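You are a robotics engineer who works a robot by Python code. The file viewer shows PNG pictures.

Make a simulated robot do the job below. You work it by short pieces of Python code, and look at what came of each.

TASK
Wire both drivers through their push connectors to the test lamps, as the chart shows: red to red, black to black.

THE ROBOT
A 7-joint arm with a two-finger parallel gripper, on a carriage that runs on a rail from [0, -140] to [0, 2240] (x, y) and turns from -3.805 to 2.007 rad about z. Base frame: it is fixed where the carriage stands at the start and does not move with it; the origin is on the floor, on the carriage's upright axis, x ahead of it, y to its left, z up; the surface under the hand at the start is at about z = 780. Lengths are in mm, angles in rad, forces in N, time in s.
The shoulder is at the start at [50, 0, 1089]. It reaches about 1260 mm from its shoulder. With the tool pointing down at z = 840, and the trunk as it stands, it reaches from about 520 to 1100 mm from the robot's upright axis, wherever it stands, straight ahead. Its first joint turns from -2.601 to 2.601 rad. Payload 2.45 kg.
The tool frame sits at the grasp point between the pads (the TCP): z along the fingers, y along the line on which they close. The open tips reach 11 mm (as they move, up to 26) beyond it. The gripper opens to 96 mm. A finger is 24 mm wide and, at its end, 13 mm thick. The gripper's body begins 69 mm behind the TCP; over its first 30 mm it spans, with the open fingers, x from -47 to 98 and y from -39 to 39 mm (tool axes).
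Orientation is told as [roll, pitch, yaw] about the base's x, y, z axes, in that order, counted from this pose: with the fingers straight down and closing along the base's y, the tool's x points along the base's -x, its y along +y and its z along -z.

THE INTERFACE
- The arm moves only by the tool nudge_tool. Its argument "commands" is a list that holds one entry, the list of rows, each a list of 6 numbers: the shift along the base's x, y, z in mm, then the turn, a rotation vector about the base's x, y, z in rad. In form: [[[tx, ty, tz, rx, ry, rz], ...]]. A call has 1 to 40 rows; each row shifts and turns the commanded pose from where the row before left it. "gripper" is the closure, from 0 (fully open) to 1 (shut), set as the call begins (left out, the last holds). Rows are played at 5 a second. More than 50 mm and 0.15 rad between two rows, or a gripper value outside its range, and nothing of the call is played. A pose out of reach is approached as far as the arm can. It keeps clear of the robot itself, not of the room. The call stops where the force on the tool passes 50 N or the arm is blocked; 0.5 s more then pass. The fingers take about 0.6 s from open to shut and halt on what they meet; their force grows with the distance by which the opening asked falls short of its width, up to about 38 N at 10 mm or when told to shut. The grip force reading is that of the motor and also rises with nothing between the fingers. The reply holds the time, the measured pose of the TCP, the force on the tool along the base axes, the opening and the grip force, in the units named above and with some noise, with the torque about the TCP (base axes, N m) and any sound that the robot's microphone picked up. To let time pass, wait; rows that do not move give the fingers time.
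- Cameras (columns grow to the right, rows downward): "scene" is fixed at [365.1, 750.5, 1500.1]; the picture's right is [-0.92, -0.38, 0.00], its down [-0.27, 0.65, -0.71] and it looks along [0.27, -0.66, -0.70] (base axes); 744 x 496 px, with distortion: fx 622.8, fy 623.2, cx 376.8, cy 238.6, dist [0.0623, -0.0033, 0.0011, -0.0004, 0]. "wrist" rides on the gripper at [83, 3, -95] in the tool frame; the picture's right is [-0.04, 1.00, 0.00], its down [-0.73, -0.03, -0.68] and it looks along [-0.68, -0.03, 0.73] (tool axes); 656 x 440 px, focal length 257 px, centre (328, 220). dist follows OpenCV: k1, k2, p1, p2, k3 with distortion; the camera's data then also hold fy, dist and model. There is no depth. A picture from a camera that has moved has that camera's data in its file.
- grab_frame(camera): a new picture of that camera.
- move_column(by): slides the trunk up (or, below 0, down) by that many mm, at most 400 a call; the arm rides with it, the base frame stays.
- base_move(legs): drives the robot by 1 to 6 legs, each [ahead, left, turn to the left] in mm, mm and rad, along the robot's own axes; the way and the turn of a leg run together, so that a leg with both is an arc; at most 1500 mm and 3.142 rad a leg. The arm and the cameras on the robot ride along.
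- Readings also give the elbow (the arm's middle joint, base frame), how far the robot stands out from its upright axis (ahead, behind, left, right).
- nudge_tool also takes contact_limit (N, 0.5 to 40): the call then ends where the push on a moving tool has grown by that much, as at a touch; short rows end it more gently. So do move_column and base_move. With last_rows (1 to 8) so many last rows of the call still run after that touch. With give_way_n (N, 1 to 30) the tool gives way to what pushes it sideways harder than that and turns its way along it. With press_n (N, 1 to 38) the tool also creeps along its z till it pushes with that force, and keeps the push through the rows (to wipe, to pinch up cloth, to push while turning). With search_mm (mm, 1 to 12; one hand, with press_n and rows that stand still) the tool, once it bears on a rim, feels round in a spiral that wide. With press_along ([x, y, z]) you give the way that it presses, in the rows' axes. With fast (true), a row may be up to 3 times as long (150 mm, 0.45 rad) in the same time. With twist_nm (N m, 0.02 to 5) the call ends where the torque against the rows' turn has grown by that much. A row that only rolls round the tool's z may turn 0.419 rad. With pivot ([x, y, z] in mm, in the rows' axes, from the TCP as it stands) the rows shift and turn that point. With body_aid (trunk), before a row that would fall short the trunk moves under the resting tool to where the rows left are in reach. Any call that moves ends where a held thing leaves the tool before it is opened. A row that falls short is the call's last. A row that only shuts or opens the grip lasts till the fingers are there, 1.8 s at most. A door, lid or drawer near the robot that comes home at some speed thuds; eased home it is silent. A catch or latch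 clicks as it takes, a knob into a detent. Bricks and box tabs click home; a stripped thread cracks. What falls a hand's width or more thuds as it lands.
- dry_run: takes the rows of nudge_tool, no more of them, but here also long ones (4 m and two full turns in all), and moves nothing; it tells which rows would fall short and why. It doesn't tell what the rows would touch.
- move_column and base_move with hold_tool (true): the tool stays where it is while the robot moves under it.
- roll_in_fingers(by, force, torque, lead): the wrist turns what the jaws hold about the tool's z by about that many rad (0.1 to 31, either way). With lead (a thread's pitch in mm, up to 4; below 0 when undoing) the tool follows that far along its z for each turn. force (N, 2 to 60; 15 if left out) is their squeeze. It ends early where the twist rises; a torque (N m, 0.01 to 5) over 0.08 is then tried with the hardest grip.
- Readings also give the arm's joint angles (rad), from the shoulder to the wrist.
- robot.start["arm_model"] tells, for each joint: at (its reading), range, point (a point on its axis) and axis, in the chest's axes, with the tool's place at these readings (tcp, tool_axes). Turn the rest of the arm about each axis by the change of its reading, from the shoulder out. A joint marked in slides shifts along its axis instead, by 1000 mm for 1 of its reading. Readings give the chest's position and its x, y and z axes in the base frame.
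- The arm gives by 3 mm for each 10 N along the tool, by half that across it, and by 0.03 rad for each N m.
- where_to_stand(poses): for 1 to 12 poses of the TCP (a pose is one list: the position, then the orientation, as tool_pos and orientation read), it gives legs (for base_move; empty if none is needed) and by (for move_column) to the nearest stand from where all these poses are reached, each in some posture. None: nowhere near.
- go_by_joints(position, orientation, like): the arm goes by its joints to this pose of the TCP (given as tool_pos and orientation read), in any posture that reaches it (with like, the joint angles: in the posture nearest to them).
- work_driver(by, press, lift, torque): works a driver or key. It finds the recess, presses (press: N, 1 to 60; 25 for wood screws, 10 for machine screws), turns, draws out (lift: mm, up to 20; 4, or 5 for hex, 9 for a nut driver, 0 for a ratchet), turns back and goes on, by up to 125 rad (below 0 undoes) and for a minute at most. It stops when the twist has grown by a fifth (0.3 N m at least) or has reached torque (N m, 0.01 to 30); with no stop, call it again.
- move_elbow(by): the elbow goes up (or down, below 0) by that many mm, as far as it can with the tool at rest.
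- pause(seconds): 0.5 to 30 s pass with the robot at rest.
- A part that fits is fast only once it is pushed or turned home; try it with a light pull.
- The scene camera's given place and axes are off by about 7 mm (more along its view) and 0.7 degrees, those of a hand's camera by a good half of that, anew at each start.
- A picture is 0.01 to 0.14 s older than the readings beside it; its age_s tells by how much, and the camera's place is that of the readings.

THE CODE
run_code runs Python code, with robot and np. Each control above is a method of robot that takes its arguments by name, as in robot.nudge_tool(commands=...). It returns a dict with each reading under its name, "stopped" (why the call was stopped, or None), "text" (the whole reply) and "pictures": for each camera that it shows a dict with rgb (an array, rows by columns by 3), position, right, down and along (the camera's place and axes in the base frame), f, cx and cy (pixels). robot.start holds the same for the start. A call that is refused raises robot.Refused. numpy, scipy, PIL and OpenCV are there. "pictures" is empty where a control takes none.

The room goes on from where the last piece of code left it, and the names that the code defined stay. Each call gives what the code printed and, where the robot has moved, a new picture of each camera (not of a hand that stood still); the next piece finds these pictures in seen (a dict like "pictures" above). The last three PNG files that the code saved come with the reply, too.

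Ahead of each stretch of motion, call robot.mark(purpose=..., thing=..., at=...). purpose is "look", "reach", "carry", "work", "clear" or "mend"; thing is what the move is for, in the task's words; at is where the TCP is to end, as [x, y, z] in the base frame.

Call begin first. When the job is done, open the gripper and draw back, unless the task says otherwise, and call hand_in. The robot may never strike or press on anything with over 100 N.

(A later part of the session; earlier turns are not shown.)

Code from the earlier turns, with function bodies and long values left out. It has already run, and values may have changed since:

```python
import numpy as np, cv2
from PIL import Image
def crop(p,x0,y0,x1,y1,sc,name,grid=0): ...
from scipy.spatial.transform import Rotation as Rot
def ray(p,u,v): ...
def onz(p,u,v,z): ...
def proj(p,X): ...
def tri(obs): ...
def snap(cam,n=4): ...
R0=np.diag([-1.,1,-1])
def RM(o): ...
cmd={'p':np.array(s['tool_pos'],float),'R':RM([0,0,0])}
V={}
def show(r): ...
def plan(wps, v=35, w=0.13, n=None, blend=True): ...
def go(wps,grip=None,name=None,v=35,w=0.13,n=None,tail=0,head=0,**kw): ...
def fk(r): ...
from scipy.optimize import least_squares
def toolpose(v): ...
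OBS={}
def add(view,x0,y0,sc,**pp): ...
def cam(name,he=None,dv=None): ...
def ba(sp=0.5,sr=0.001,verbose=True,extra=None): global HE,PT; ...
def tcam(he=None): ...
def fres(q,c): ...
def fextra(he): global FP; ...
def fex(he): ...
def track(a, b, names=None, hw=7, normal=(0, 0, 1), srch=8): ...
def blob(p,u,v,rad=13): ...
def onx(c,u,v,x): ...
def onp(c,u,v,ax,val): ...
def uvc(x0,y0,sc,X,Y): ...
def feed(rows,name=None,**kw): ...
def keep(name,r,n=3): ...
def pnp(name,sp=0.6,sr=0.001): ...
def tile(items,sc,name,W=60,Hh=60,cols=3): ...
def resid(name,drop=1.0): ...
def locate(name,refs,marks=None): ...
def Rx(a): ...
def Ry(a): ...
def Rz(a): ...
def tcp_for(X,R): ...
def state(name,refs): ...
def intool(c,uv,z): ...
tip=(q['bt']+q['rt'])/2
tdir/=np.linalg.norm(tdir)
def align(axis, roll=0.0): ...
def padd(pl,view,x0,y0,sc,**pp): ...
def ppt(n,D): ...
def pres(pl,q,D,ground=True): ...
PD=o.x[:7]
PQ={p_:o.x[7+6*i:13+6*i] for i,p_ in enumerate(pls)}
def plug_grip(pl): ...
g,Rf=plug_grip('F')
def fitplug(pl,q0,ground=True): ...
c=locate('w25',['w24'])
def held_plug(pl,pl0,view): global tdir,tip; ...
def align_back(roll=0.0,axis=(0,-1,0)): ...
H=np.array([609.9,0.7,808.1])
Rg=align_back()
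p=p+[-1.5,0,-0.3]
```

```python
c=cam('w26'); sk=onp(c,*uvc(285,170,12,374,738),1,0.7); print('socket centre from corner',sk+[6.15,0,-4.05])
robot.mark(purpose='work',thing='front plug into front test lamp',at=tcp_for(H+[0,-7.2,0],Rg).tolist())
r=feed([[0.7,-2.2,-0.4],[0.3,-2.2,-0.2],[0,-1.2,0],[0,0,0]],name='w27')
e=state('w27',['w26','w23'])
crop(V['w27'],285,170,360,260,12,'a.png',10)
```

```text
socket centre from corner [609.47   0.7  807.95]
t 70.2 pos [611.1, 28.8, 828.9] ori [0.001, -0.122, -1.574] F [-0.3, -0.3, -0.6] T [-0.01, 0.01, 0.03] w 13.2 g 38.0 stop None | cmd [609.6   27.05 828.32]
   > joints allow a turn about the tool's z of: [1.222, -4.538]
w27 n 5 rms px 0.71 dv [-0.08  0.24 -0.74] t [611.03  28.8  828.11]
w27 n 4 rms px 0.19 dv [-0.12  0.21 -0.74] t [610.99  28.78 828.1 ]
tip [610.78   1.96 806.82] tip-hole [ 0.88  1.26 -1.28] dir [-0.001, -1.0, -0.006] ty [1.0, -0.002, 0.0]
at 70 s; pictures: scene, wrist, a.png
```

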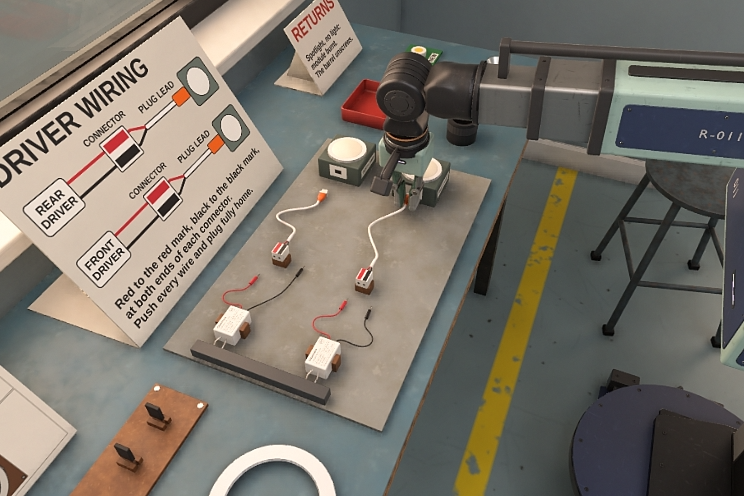

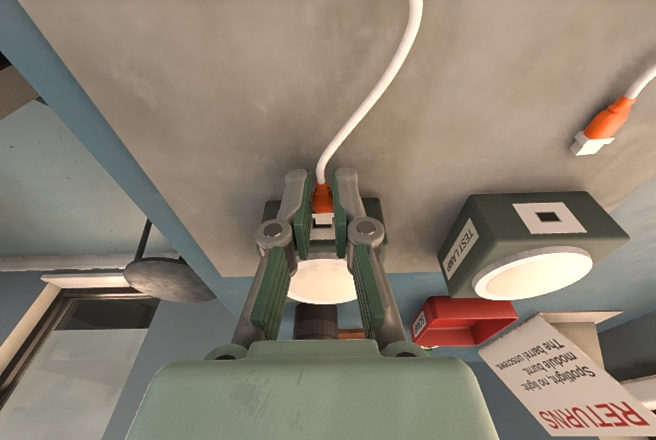

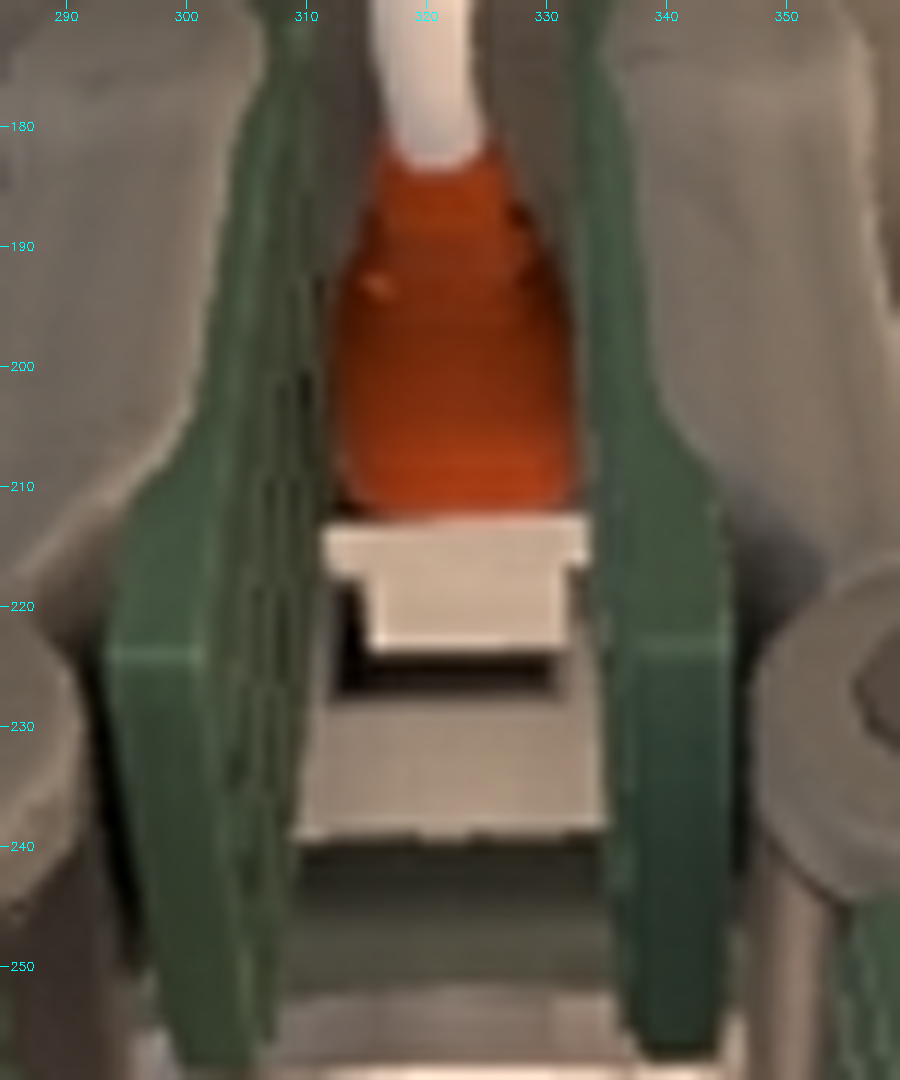

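```python
H=np.array([609.6,0.7,808.0])
r=feed([[-0.9,-0.8,0.9]],name='w28')
e=state('w28',['w27'])
crop(V['w28'],285,170,360,260,12,'b.png',10)
if abs(e[0])<0.8 and abs(e[2])<0.8:
    r=feed([[-0.5*e[0],-1,-0.5*e[2]]]+[[0,-1.1,0]]*10+[[0,0,0]]*2,name='w29',contact_limit=14)
    e=state('w29',['w28'])
    crop(V['w29'],285,170,360,260,12,'a.png',10)
```

```text
t 70.7 pos [610.9, 29.2, 828.9] ori [0.0, -0.119, -1.572] F [0.9, 1.3, -0.7] T [0.06, -0.03, 0.02] w 13.2 g 38.1 stop None | cmd [608.7   26.25 829.22]
   > joints allow a turn about the tool's z of: [1.222, -4.538]
w28 n 4 rms px 0.23 dv [-0.09  0.11 -0.12] t [610.26  27.64 829.05]
w28 n 4 rms px 0.23 dv [-0.09  0.11 -0.12] t [610.26  27.64 829.05]
tip [610.08   0.87 807.69] tip-hole [ 0.48  0.17 -0.31] dir [0.0, -1.0, -0.009] ty [1.0, -0.001, 0.001]
t 73.5 pos [610.2, 19.6, 828.4] ori [0.001, -0.108, -1.571] F [-0.9, 14.7, 0.3] T [0.32, 0.0, -0.04] w 13.2 g 37.9 stop None | cmd [608.47  14.25 829.38]
   > mean force: [-1.22, 14.23, 1.16]
   > joints allow a turn about the tool's z of: [1.222, -4.538]
   > heard: snap
w29 n 4 rms px 0.12 dv [-0.11  0.65 -0.11] t [609.67  19.62 829.11]
w29 n 4 rms px 0.12 dv [-0.11  0.65 -0.11] t [609.67  19.62 829.11]
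tip [609.51  -6.88 807.44] tip-hole [-0.09 -7.58 -0.56] dir [0.001, -1.0, -0.021] ty [1.0, -0.001, 0.001]
at 74 s; pictures: scene, wrist, b.png, a.png
```

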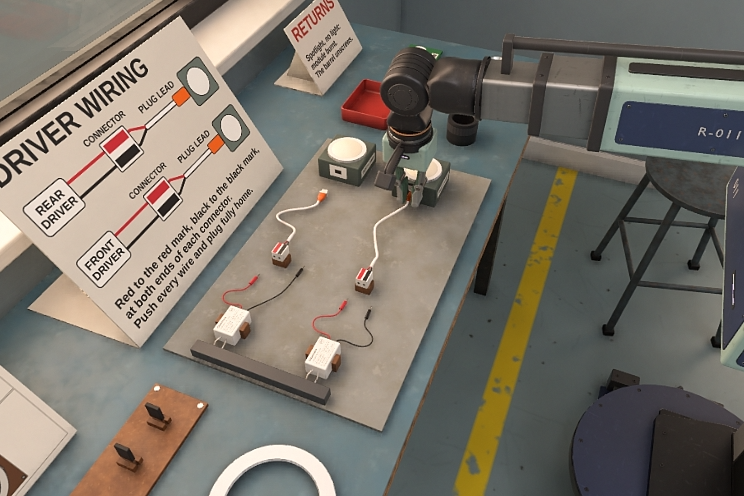

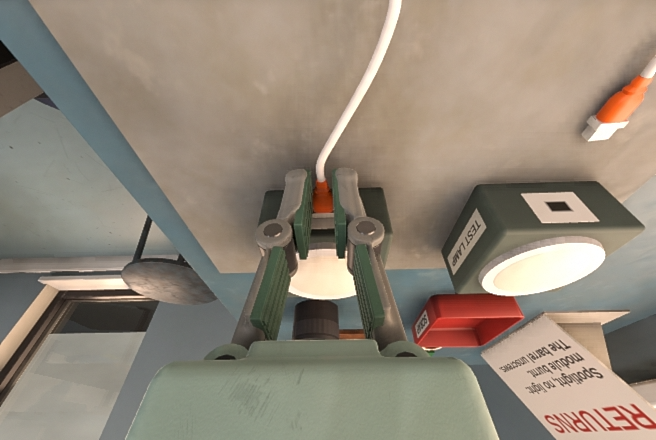

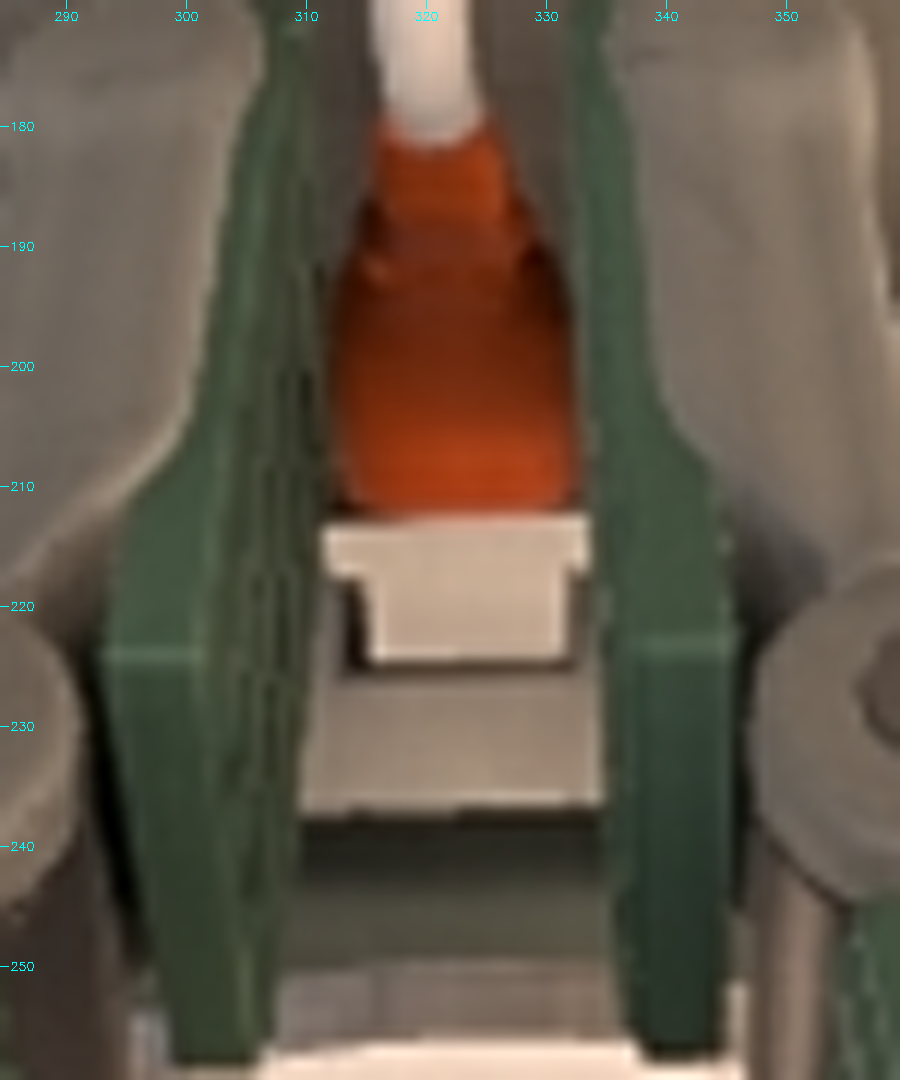

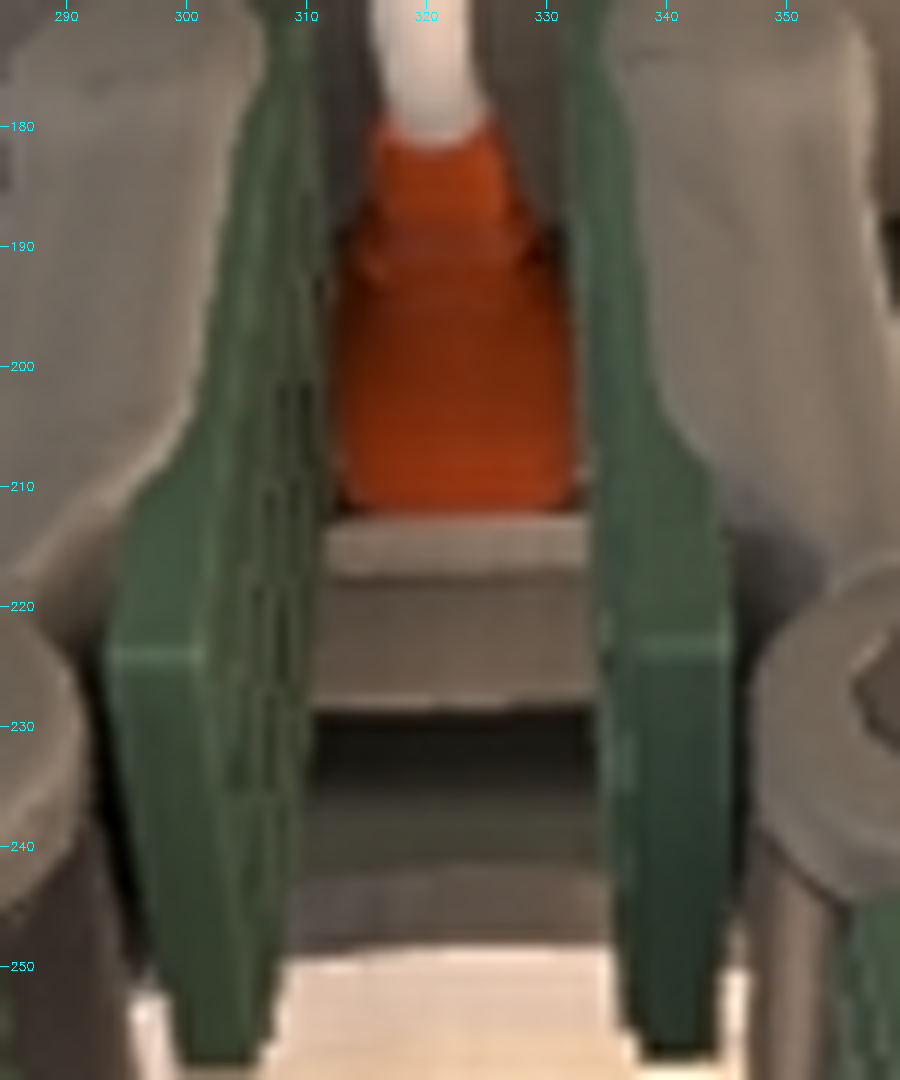

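```python
r=feed([[0,2.8,0],[0,2.8,0],[0,1.8,0]]+[[0,0,0]]*3,name='w30')
e=state('w30',['w29'])
tile([('w26',560,98),('w29',578,70)],8,'a.png',W=76,Hh=76,cols=2)
```

```text
t 75.0 pos [610.3, 20.0, 827.9] ori [0.0, -0.127, -1.574] F [-0.9, -3.7, 0.6] T [-0.1, 0.06, 0.01] w 13.2 g 37.8 stop None | cmd [608.47  21.65 829.38]
   > mean force: [-0.84, -2.25, 1.62]
   > joints allow a turn about the tool's z of: [1.222, -4.538]
w30 n 4 rms px 0.21 dv [-0.31  0.62 -0.16] t [610.07  19.76 828.7 ]
w30 n 4 rms px 0.21 dv [-0.31  0.62 -0.16] t [610.07  19.76 828.7 ]
tip [609.81  -7.17 807.54] tip-hole [ 0.21 -7.87 -0.46] dir [-0.001, -1.0, -0.001] ty [1.0, -0.003, -0.001]
at 75 s; pictures: scene, wrist, a.png
```

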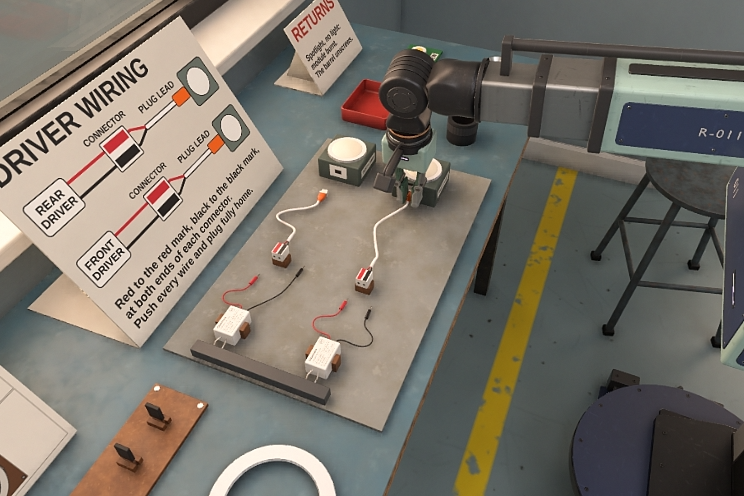

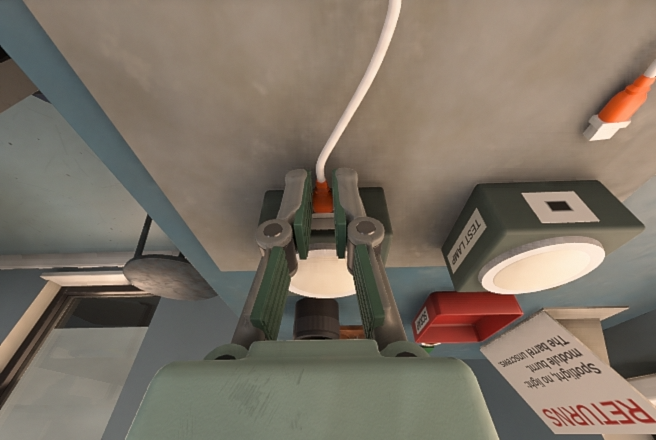

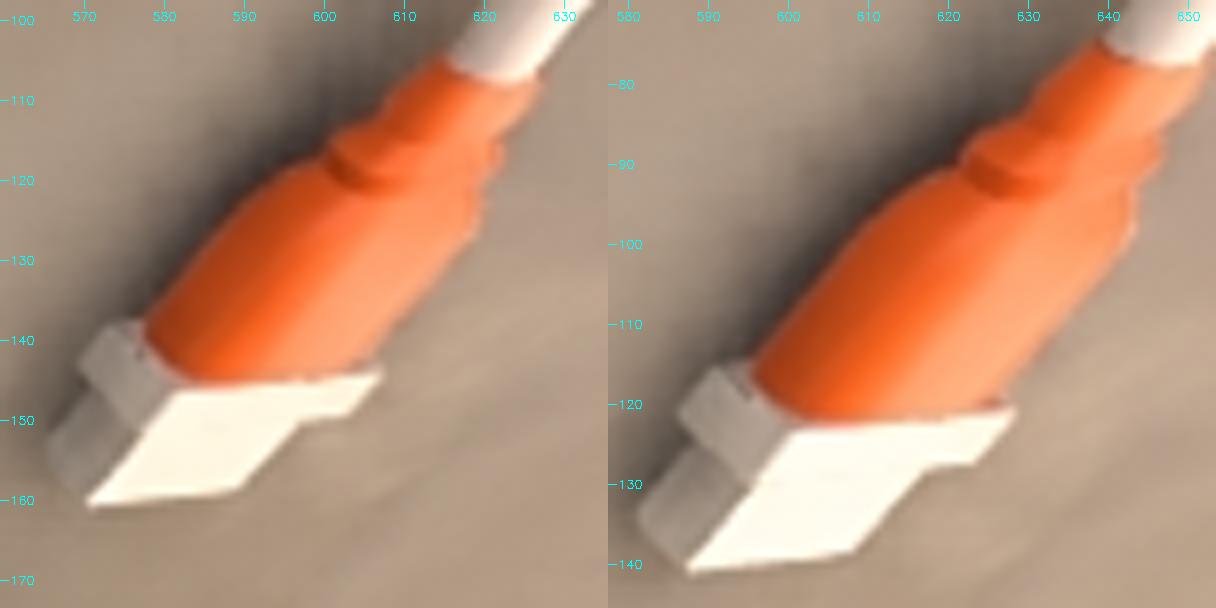

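```python
padd('R','w26',560,98,8,cLrt=(177,391),cRrt=(386,370),cRft=(349,412),nLt=(84,507),nRt=(238,488),nLb=(45,452),cLrb=(112,322),cLfb=(77,363),tail=(495,62))
padd('R','w29',578,70,8,cLrt=(794-608,430),cRrt=(1021-608,405),cRft=(975-608,460),nLt=(684-608,574),nRt=(852-608,550),nLb=(636-608,515),cLrb=(716-608,363),cLfb=(676-608,412),tail=(1157-608,45))
fitplug('R',PQ['R'])
r=feed([[0,1.2,0]]+[[0,0,0]]*2)
if r['force'][1]<-3.5 and r['tool_pos'][1]<21.2:
    g,Rf=plug_grip('R'); print(g)
    robot.mark(purpose='clear',thing='front plug',at=[609,28,848])
    r=feed([[0,-2,0],[0,0,0],[0,0,0],[0,2,6],[0,5,13]],gripper=0.72)
    robot.mark(purpose='reach',thing='rear plug',at=g.tolist())
    r=go([([630,38,855],Rx(-0.06)@Rz(-1.55)),(g+[-20,-2,34],Rf),(g+[-1,0,20],Rf),(g+[-1,0,5],Rf)],v=24,w=0.08,tail=1,name='w31')
    c=locate('w31',['w23','w6'])
    print(c['t']-g,c['Rt'].T@(PQ['R'][:3]-c['t']))
    crop(V['w31'],285,160,360,240,12,'a.png',10)
    crop(V['w31'],60,180,380,300,4,'b.png',10)
```

```text
R 65.1 75 [758.94  41.56 788.61] [0.58 5.07 4.38]
t 75.7 pos [610.3, 20.1, 827.9] ori [0.0, -0.127, -1.574] F [-0.2, -5.4, 0.3] T [-0.08, 0.0, -0.02] w 13.2 g 38.4 stop None | cmd [608.47  22.85 829.38]
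   > mean force: [-0.16, -5.31, 0.18]
   > joints allow a turn about the tool's z of: [1.222, -4.538]
[757.66  58.21 813.2 ]
t 77.3 pos [608.5, 29.6, 846.9] ori [-0.003, -0.12, -1.574] F [-0.7, 1.1, -0.1] T [0.01, -0.02, -0.03] w 26.3 g 0.1 stop None | cmd [608.47  27.85 848.38]
   > joints allow a turn about the tool's z of: [1.222, -4.538]
t 79.5 pos [759.3, 59.3, 818.8] ori [-0.002, 0.005, -1.495] F [0.5, -0.2, -0.7] T [0.02, -0.01, 0.02] w 26.3 g 0.0 stop None | cmd [756.66  58.21 818.2 ]
   > joints allow a turn about the tool's z of: [1.396, -4.538]
w31 n 8 rms px 0.72 dv [-0.16  0.23 -0.42] t [759.34  58.67 817.95]
w31 n 6 rms px 0.25 dv [-0.11  0.22 -0.38] t [759.38  58.66 817.99]
[1.72 0.45 4.79] [-17.18  -1.66  29.3 ]
at 80 s; pictures: scene, wrist, a.png, b.png
```

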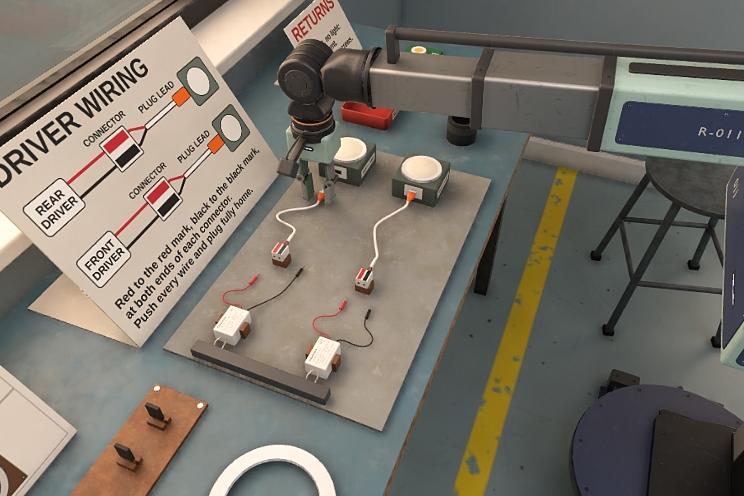

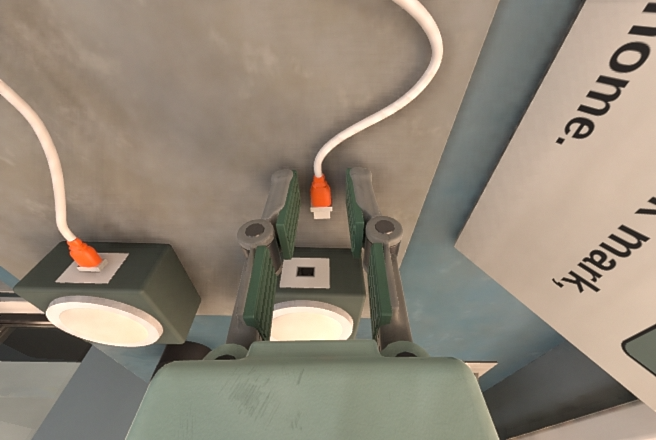

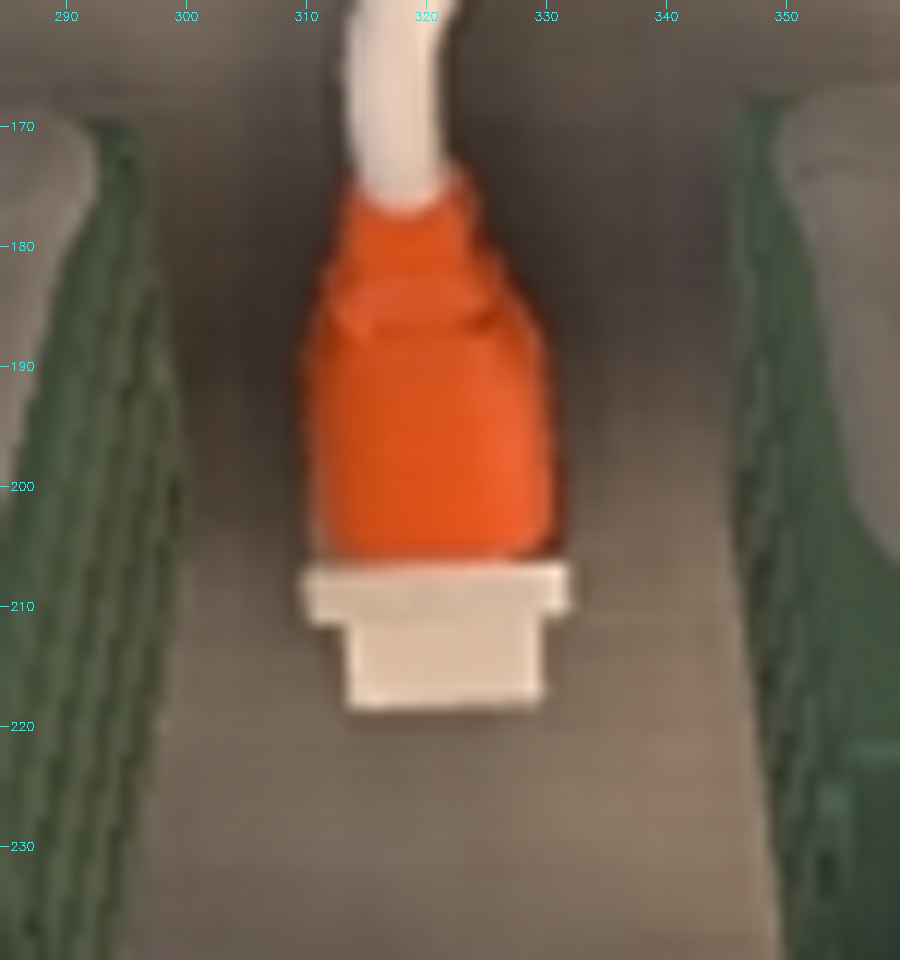

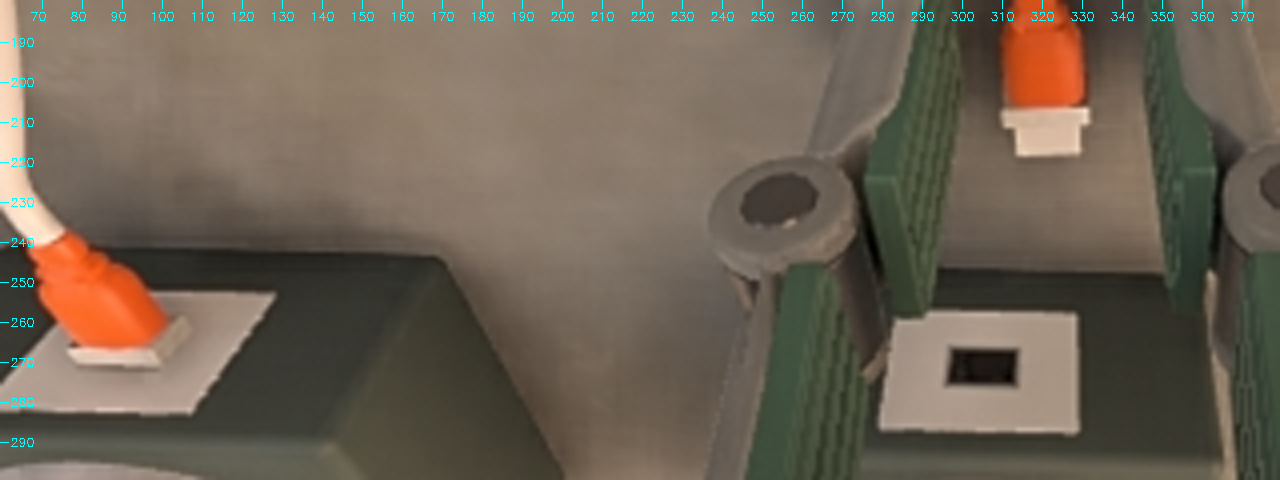

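```python
add('w31',60,180,4,Rp2=(1078,313),Rp3=(1081,435),Rp4=(877,430),Rh=(983,367),Fp2=(278,293),Fp3=(191,414))
OBS.pop(('w31','Fh'),None);OBS.pop(('w31','Rp1'),None)
pnp('w31');print(resid('w31',9))
padd('R','w31',285,160,12,cLrt=(302,568),cRrt=(568,561),cLft=(308,626),cRft=(573,614),nLt=(348,712),nRt=(545,703),tail=(403,192))
fitplug('R',PQ['R'])
print(onp(cam('w31'),*OBS[('w31','Rh')],1,0.4))
r=feed([[-0.8,-0.3,-3],[-0.3,-0.1,-1.9]])
r=feed([[0,0,0]]*3,gripper=1.0,name='w32')
c=locate('w32',['w31'])
crop(V['w32'],285,160,360,240,12,'a.png',10)
```

```text
w31 n 7 rms px 0.19 dv [-0.1   0.24 -0.46] t [759.39  58.69 817.92]
{'Fp2': [-0.6, 0.0], 'Fp3': [0.0, -0.1], 'Rp2': [-0.1, 0.1], 'Rp3': [0.1, 0.1], 'Rp4': [0.3, 0.0], 'Fp4': [0.1, -0.0], 'Rh': [-0.0, -0.1]}
R 70.2 89 [759.12  41.46 788.47] [0.56 5.17 4.48]
[749.72   0.4  807.69]
t 80.2 pos [757.5, 56.1, 812.6] ori [-0.002, 0.005, -1.495] F [-0.1, 1.1, -0.5] T [0.03, -0.01, -0.03] w 26.3 g 0.1 stop None | cmd [755.56  57.81 813.3 ]
   > joints allow a turn about the tool's z of: [1.396, -4.538]
t 81.4 pos [757.6, 56.0, 812.5] ori [-0.002, 0.005, -1.495] F [0.0, -1.0, -0.5] T [-0.01, -0.04, -0.01] w 13.2 g 37.6 stop None | cmd [755.56  57.81 813.3 ]
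   > mean force: [0.19, -0.08, 0.13]
   > joints allow a turn about the tool's z of: [1.396, -4.538]
w32 n 5 rms px 0.13 dv [-0.63  0.76  0.21] t [757.63  56.94 813.3 ]
w32 n 5 rms px 0.13 dv [-0.63  0.76  0.21] t [757.63  56.94 813.3 ]
at 81 s; pictures: scene, wrist, a.png
```

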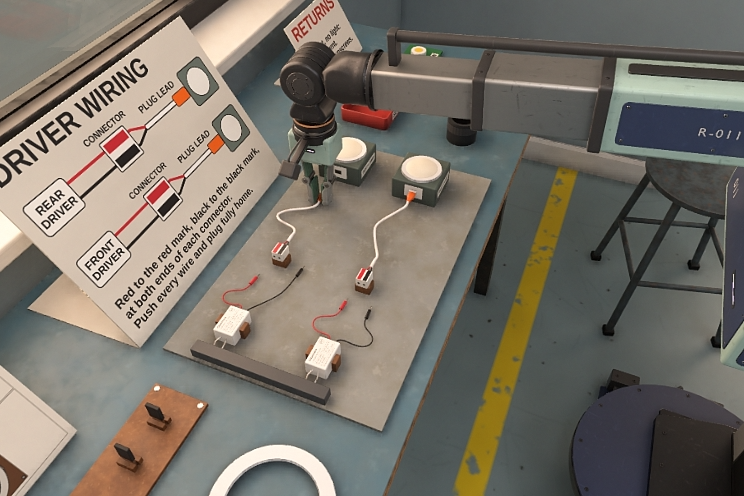

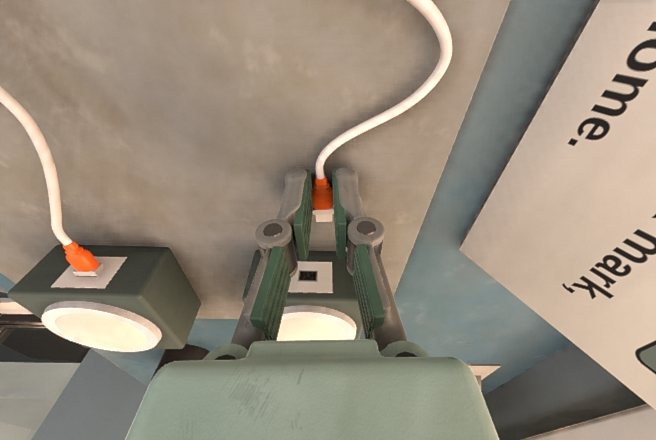

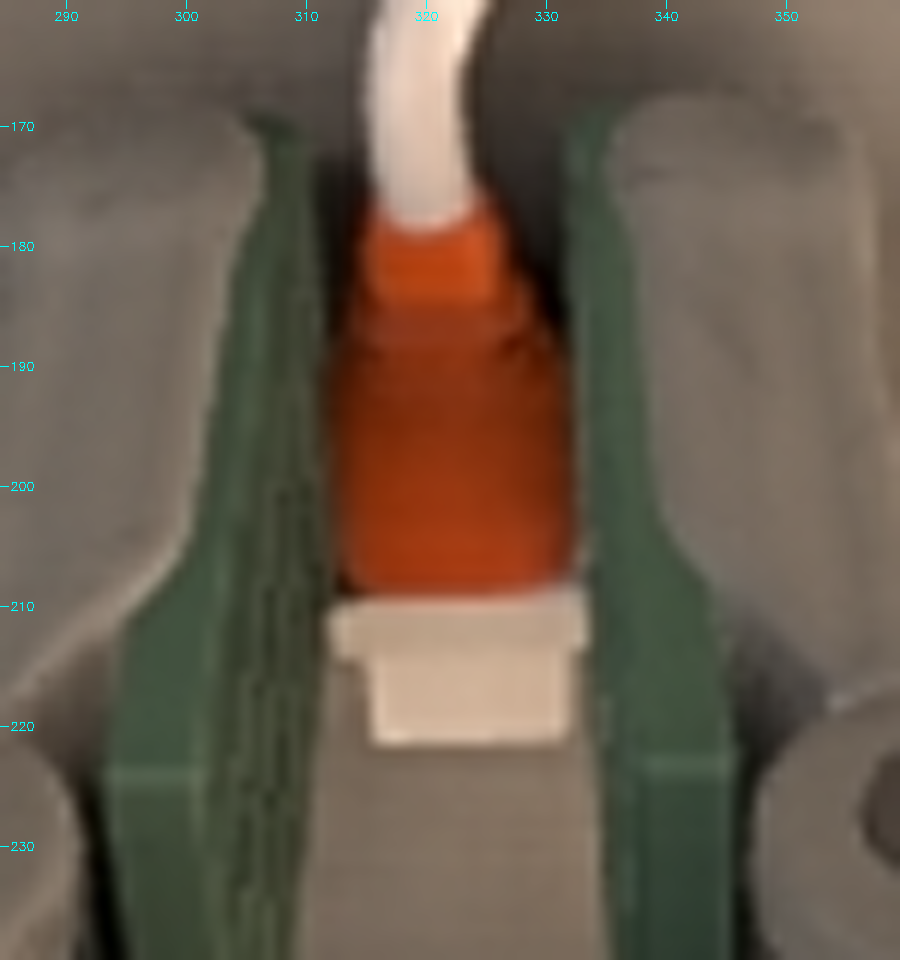

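```python
padd('Rg','w32',285,160,12,cLrt=(328,603),cRrt=(586,595),cLft=(335,660),cRft=(588,650),nLt=(372,747),nRt=(571,742),tail=(423,211))
held_plug('Rg','R','w32')
H=np.array([749.7,0.4,807.8]); Rg=align_back(); p=tcp_for(H+[0,3.5,0],Rg); print(p,Rot.from_matrix(Rg).as_euler('xyz'))
robot.mark(purpose='carry',thing='rear plug',at=p.tolist())
p=p+[-1.5,0,0]
rows,_,_=plan([(cmd['p']+[-1,-2,9],None),(p+[0,9,0],Rg),(p+[0,3,0],Rg)],v=9,w=0.06)
r=feed(rows+[[0,-2,0],[0,-1,0],[0,0,0]],name='w33')
e=state('w33',['w31'])
crop(V['w33'],285,170,360,260,12,'a.png',10)
```

```text
18.1 [758.64  41.11 788.3 ] [-0.19  4.2   5.44]
[-23.14   0.04  25.4 ] [-0.997, 0.021, 0.068]
[750.16  28.71 831.56] [ 0.   -0.07 -1.59]
t 83.3 pos [750.8, 28.6, 831.2] ori [0.002, -0.061, -1.591] F [0.4, 0.6, -0.3] T [0.03, -0.01, 0.03] w 13.2 g 37.8 stop None | cmd [748.66  28.71 831.56]
   > joints allow a turn about the tool's z of: [1.222, -4.538]
w33 n 3 rms px 0.19 dv [-0.42  0.59 -0.04] t [749.82  28.44 831.51]
w33 n 3 rms px 0.19 dv [-0.42  0.59 -0.04] t [749.82  28.44 831.51]
tip [749.41   3.8  807.57] tip-hole [-0.29  3.4  -0.23] dir [0.001, -1.0, -0.007] ty [1.0, -0.02, 0.002]
at 83 s; pictures: scene, wrist, a.png
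```

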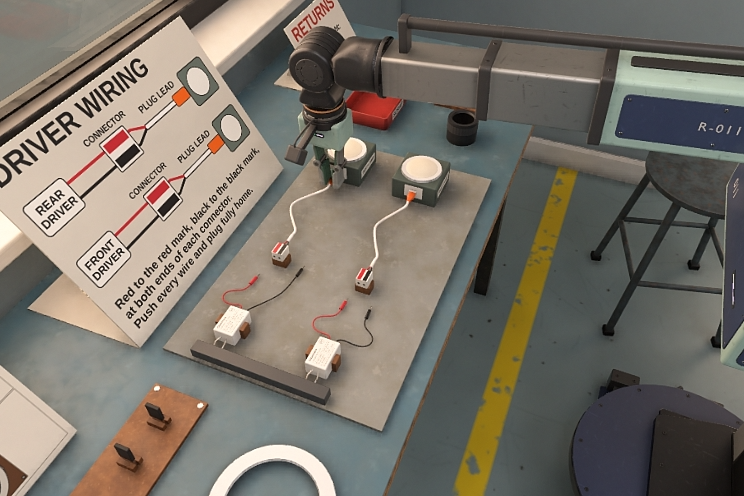

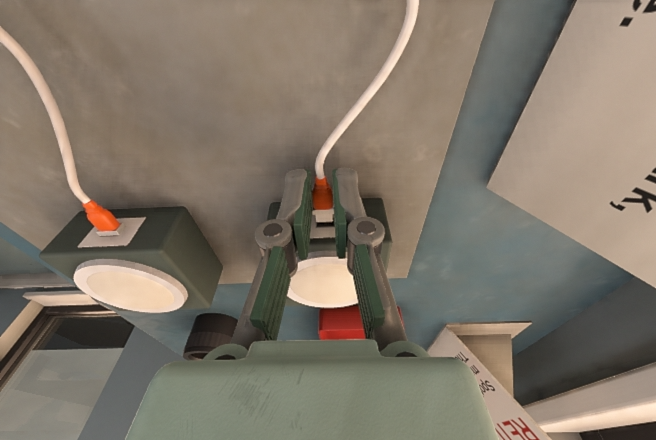

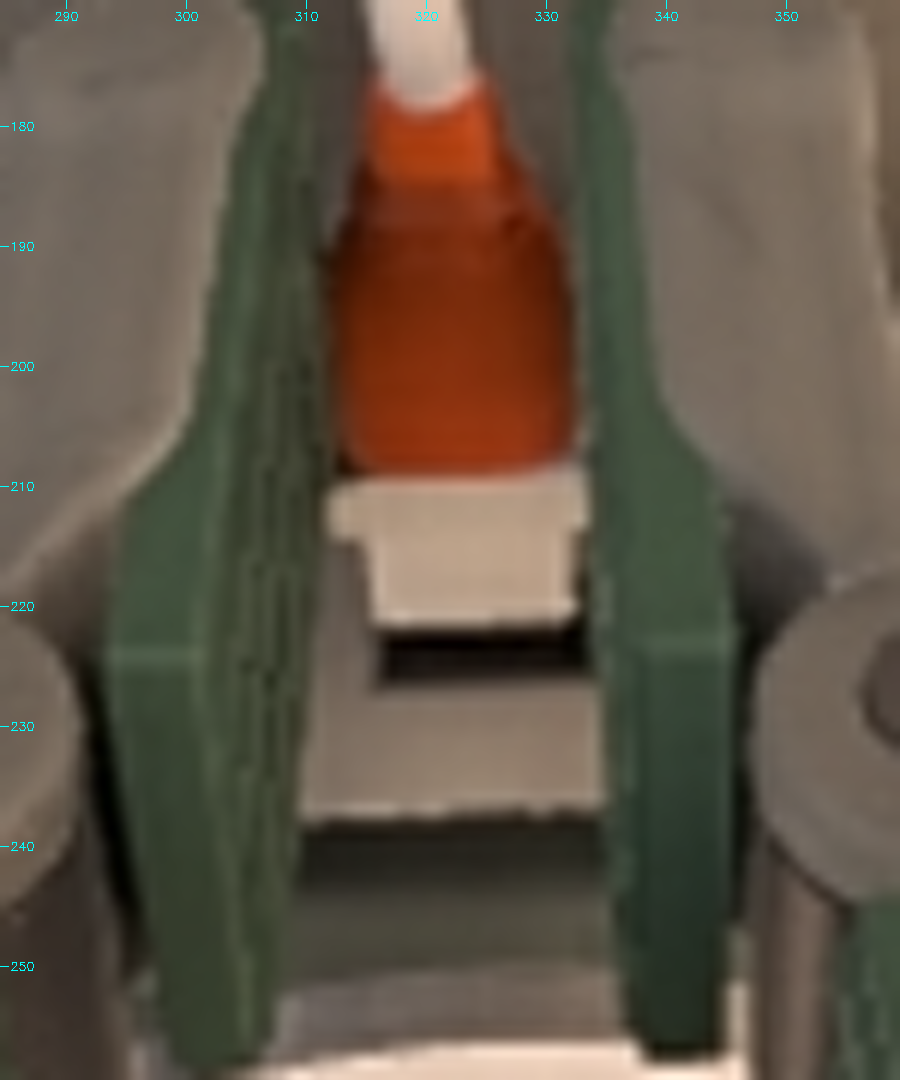

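```python
c=cam('w33'); sk=onp(c,*uvc(285,170,12,368,690),1,0.4); print('socket centre from corner',sk+[6.15,0,-4.05])
robot.mark(purpose='work',thing='rear plug into rear test lamp',at=tcp_for(H+[0,-7.3,0],Rg).tolist())
r=feed([[0.4,-1.5,0.1],[0,-1.3,0]]+[[0,-1.15,0]]*11+[[0,0,0]]*2,name='w34',contact_limit=15)
e=state('w34',['w33'])
crop(V['w34'],285,170,360,260,12,'a.png',10)
if 'snap' in r['text']:
    back=(r['tool_pos'][1]-cmd['p'][1])+3.0
    r=feed([[0,back*0.38,0],[0,back*0.38,0],[0,back*0.24,0]]+[[0,0,0]]*3,name='w35')
    e=state('w35',['w34'])
S=snap('scene',6); crop(S,210,230,400,360,6,'b.png',10)
```

```text
socket centre from corner [749.89   0.4  807.73]
t 86.5 pos [750.9, 18.9, 833.9] ori [0.0, -0.051, -1.59] F [-1.0, 9.9, 1.8] T [0.18, -0.01, -0.02] w 13.2 g 37.3 stop None | cmd [749.06  13.26 831.66]
   > mean force: [-0.84, 10.49, 2.23]
   > joints allow a turn about the tool's z of: [1.222, -4.538]
   > heard: snap
w34 n 3 rms px 0.12 dv [ 0.2   0.49 -1.6 ] t [750.48  18.85 832.55]
w34 n 3 rms px 0.12 dv [ 0.2   0.49 -1.6 ] t [750.48  18.85 832.55]
tip [750.05  -5.53 808.35] tip-hole [ 0.35 -5.93  0.55] dir [0.001, -1.0, -0.018] ty [1.0, -0.02, 0.0]
t 87.8 pos [751.0, 19.3, 833.6] ori [0.001, -0.068, -1.596] F [-1.9, -8.8, 0.3] T [-0.15, 0.01, -0.05] w 13.2 g 38.4 stop None | cmd [749.06  21.9  831.66]
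   > mean force: [-1.26, -6.56, -0.53]
   > joints allow a turn about the tool's z of: [1.222, -4.538]
w35 n 3 rms px 0.08 dv [-0.07  0.26 -0.71] t [750.95  19.23 832.34]
w35 n 3 rms px 0.08 dv [-0.07  0.26 -0.71] t [750.95  19.23 832.34]
tip [750.4   -5.59 808.58] tip-hole [ 0.7  -5.99  0.78] dir [-0.003, -1.0, 0.0] ty [1.0, -0.024, 0.0]
at 88 s; pictures: scene, wrist, a.png, b.png
```

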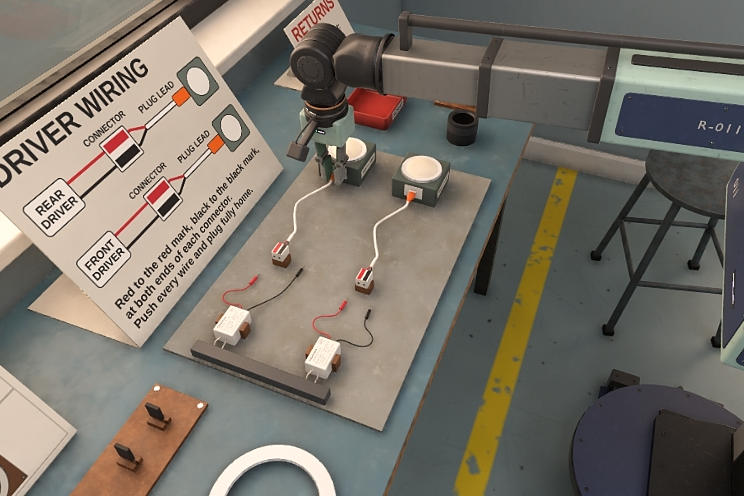

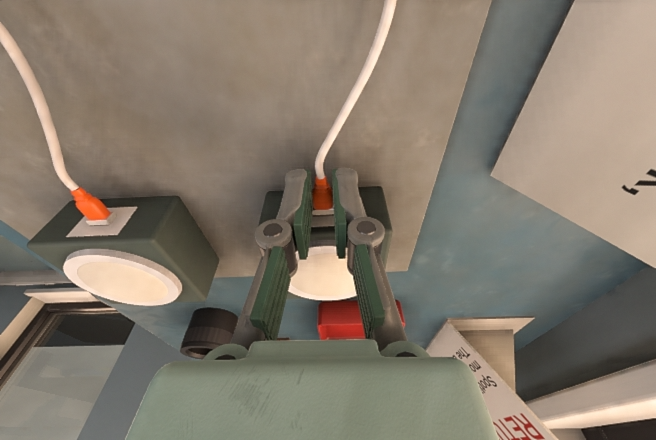

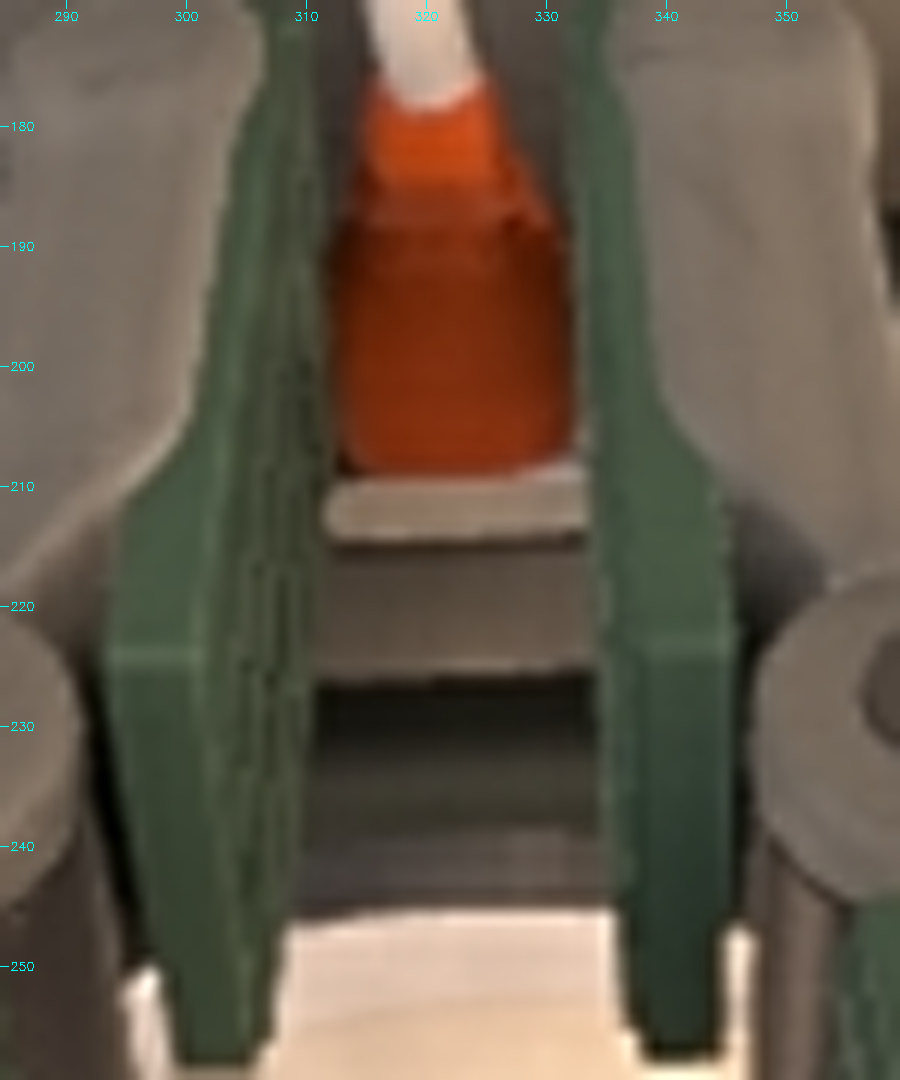

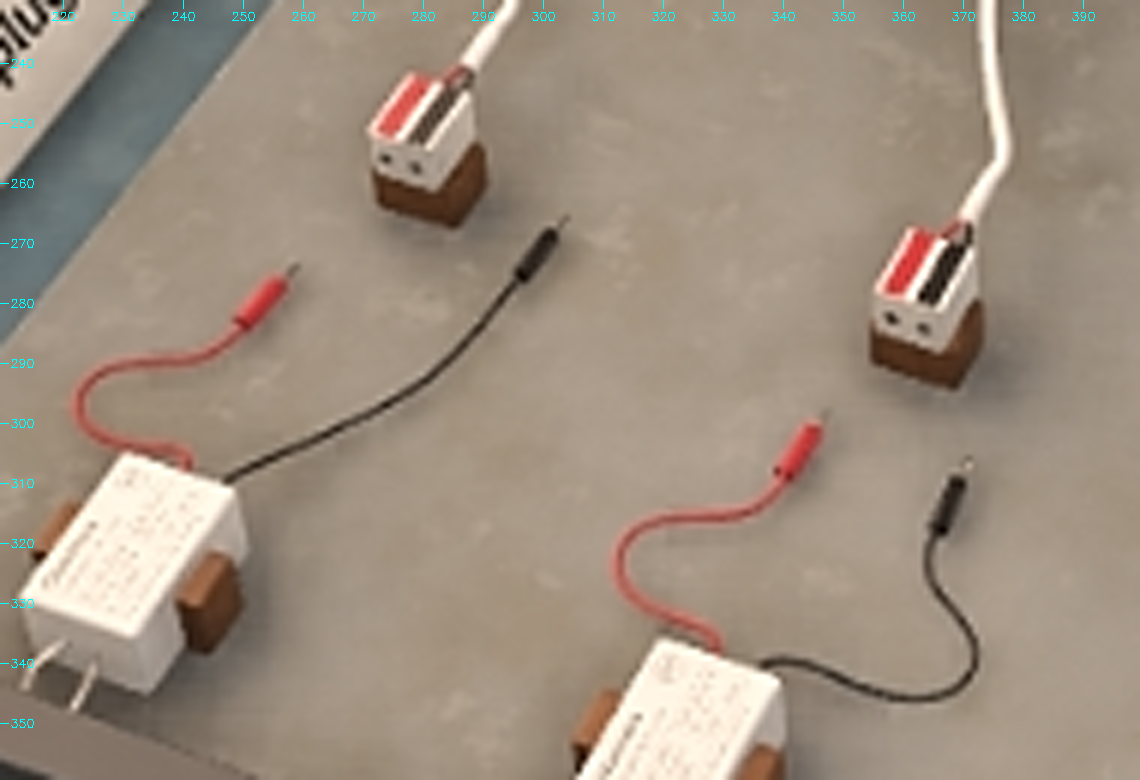

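```python
def ortho(name,x0,x1,y0,y1,z,sc=10):
    c=cam(name); xs=np.arange(x0,x1,1/sc); ys=np.arange(y1,y0,-1/sc); X,Y=np.meshgrid(xs,ys)
    m=proj(c,np.stack([X.ravel(),Y.ravel(),np.full(X.size,z)],1)).reshape(*X.shape,2).astype(np.float32)
    im=cv2.remap(c['rgb'],m[...,0],m[...,1],cv2.INTER_CUBIC)
    for x in range(int(np.ceil(x0/5)*5),int(x1),5):
        u=int(round((x-x0)*sc)); cv2.line(im,(u,0),(u,8),(0,255,255),1); cv2.putText(im,str(x),(u-12,20),0,0.4,(0,255,255),1)
    for y in range(int(np.ceil(y0/5)*5),int(y1),5):
        v=int(round((y1-y)*sc)); cv2.line(im,(0,v),(8,v),(0,255,255),1); cv2.putText(im,str(y),(10,v+4),0,0.4,(0,255,255),1)
    return im
Image.fromarray(np.hstack([ortho(k,755,790,235,285,787.6) for k in ['w1','w2','w3']])).save('a.png')
Image.fromarray(np.hstack([ortho(k,697,732,195,245,787.6) for k in ['w2','w6','w21']])).save('b.png')
Image.fromarray(np.hstack([ortho(k,575,640,230,285,787.6) for k in ['w18','w21']])).save('c.png')
```

```text
at 88 s; pictures: a.png, b.png, c.png
```

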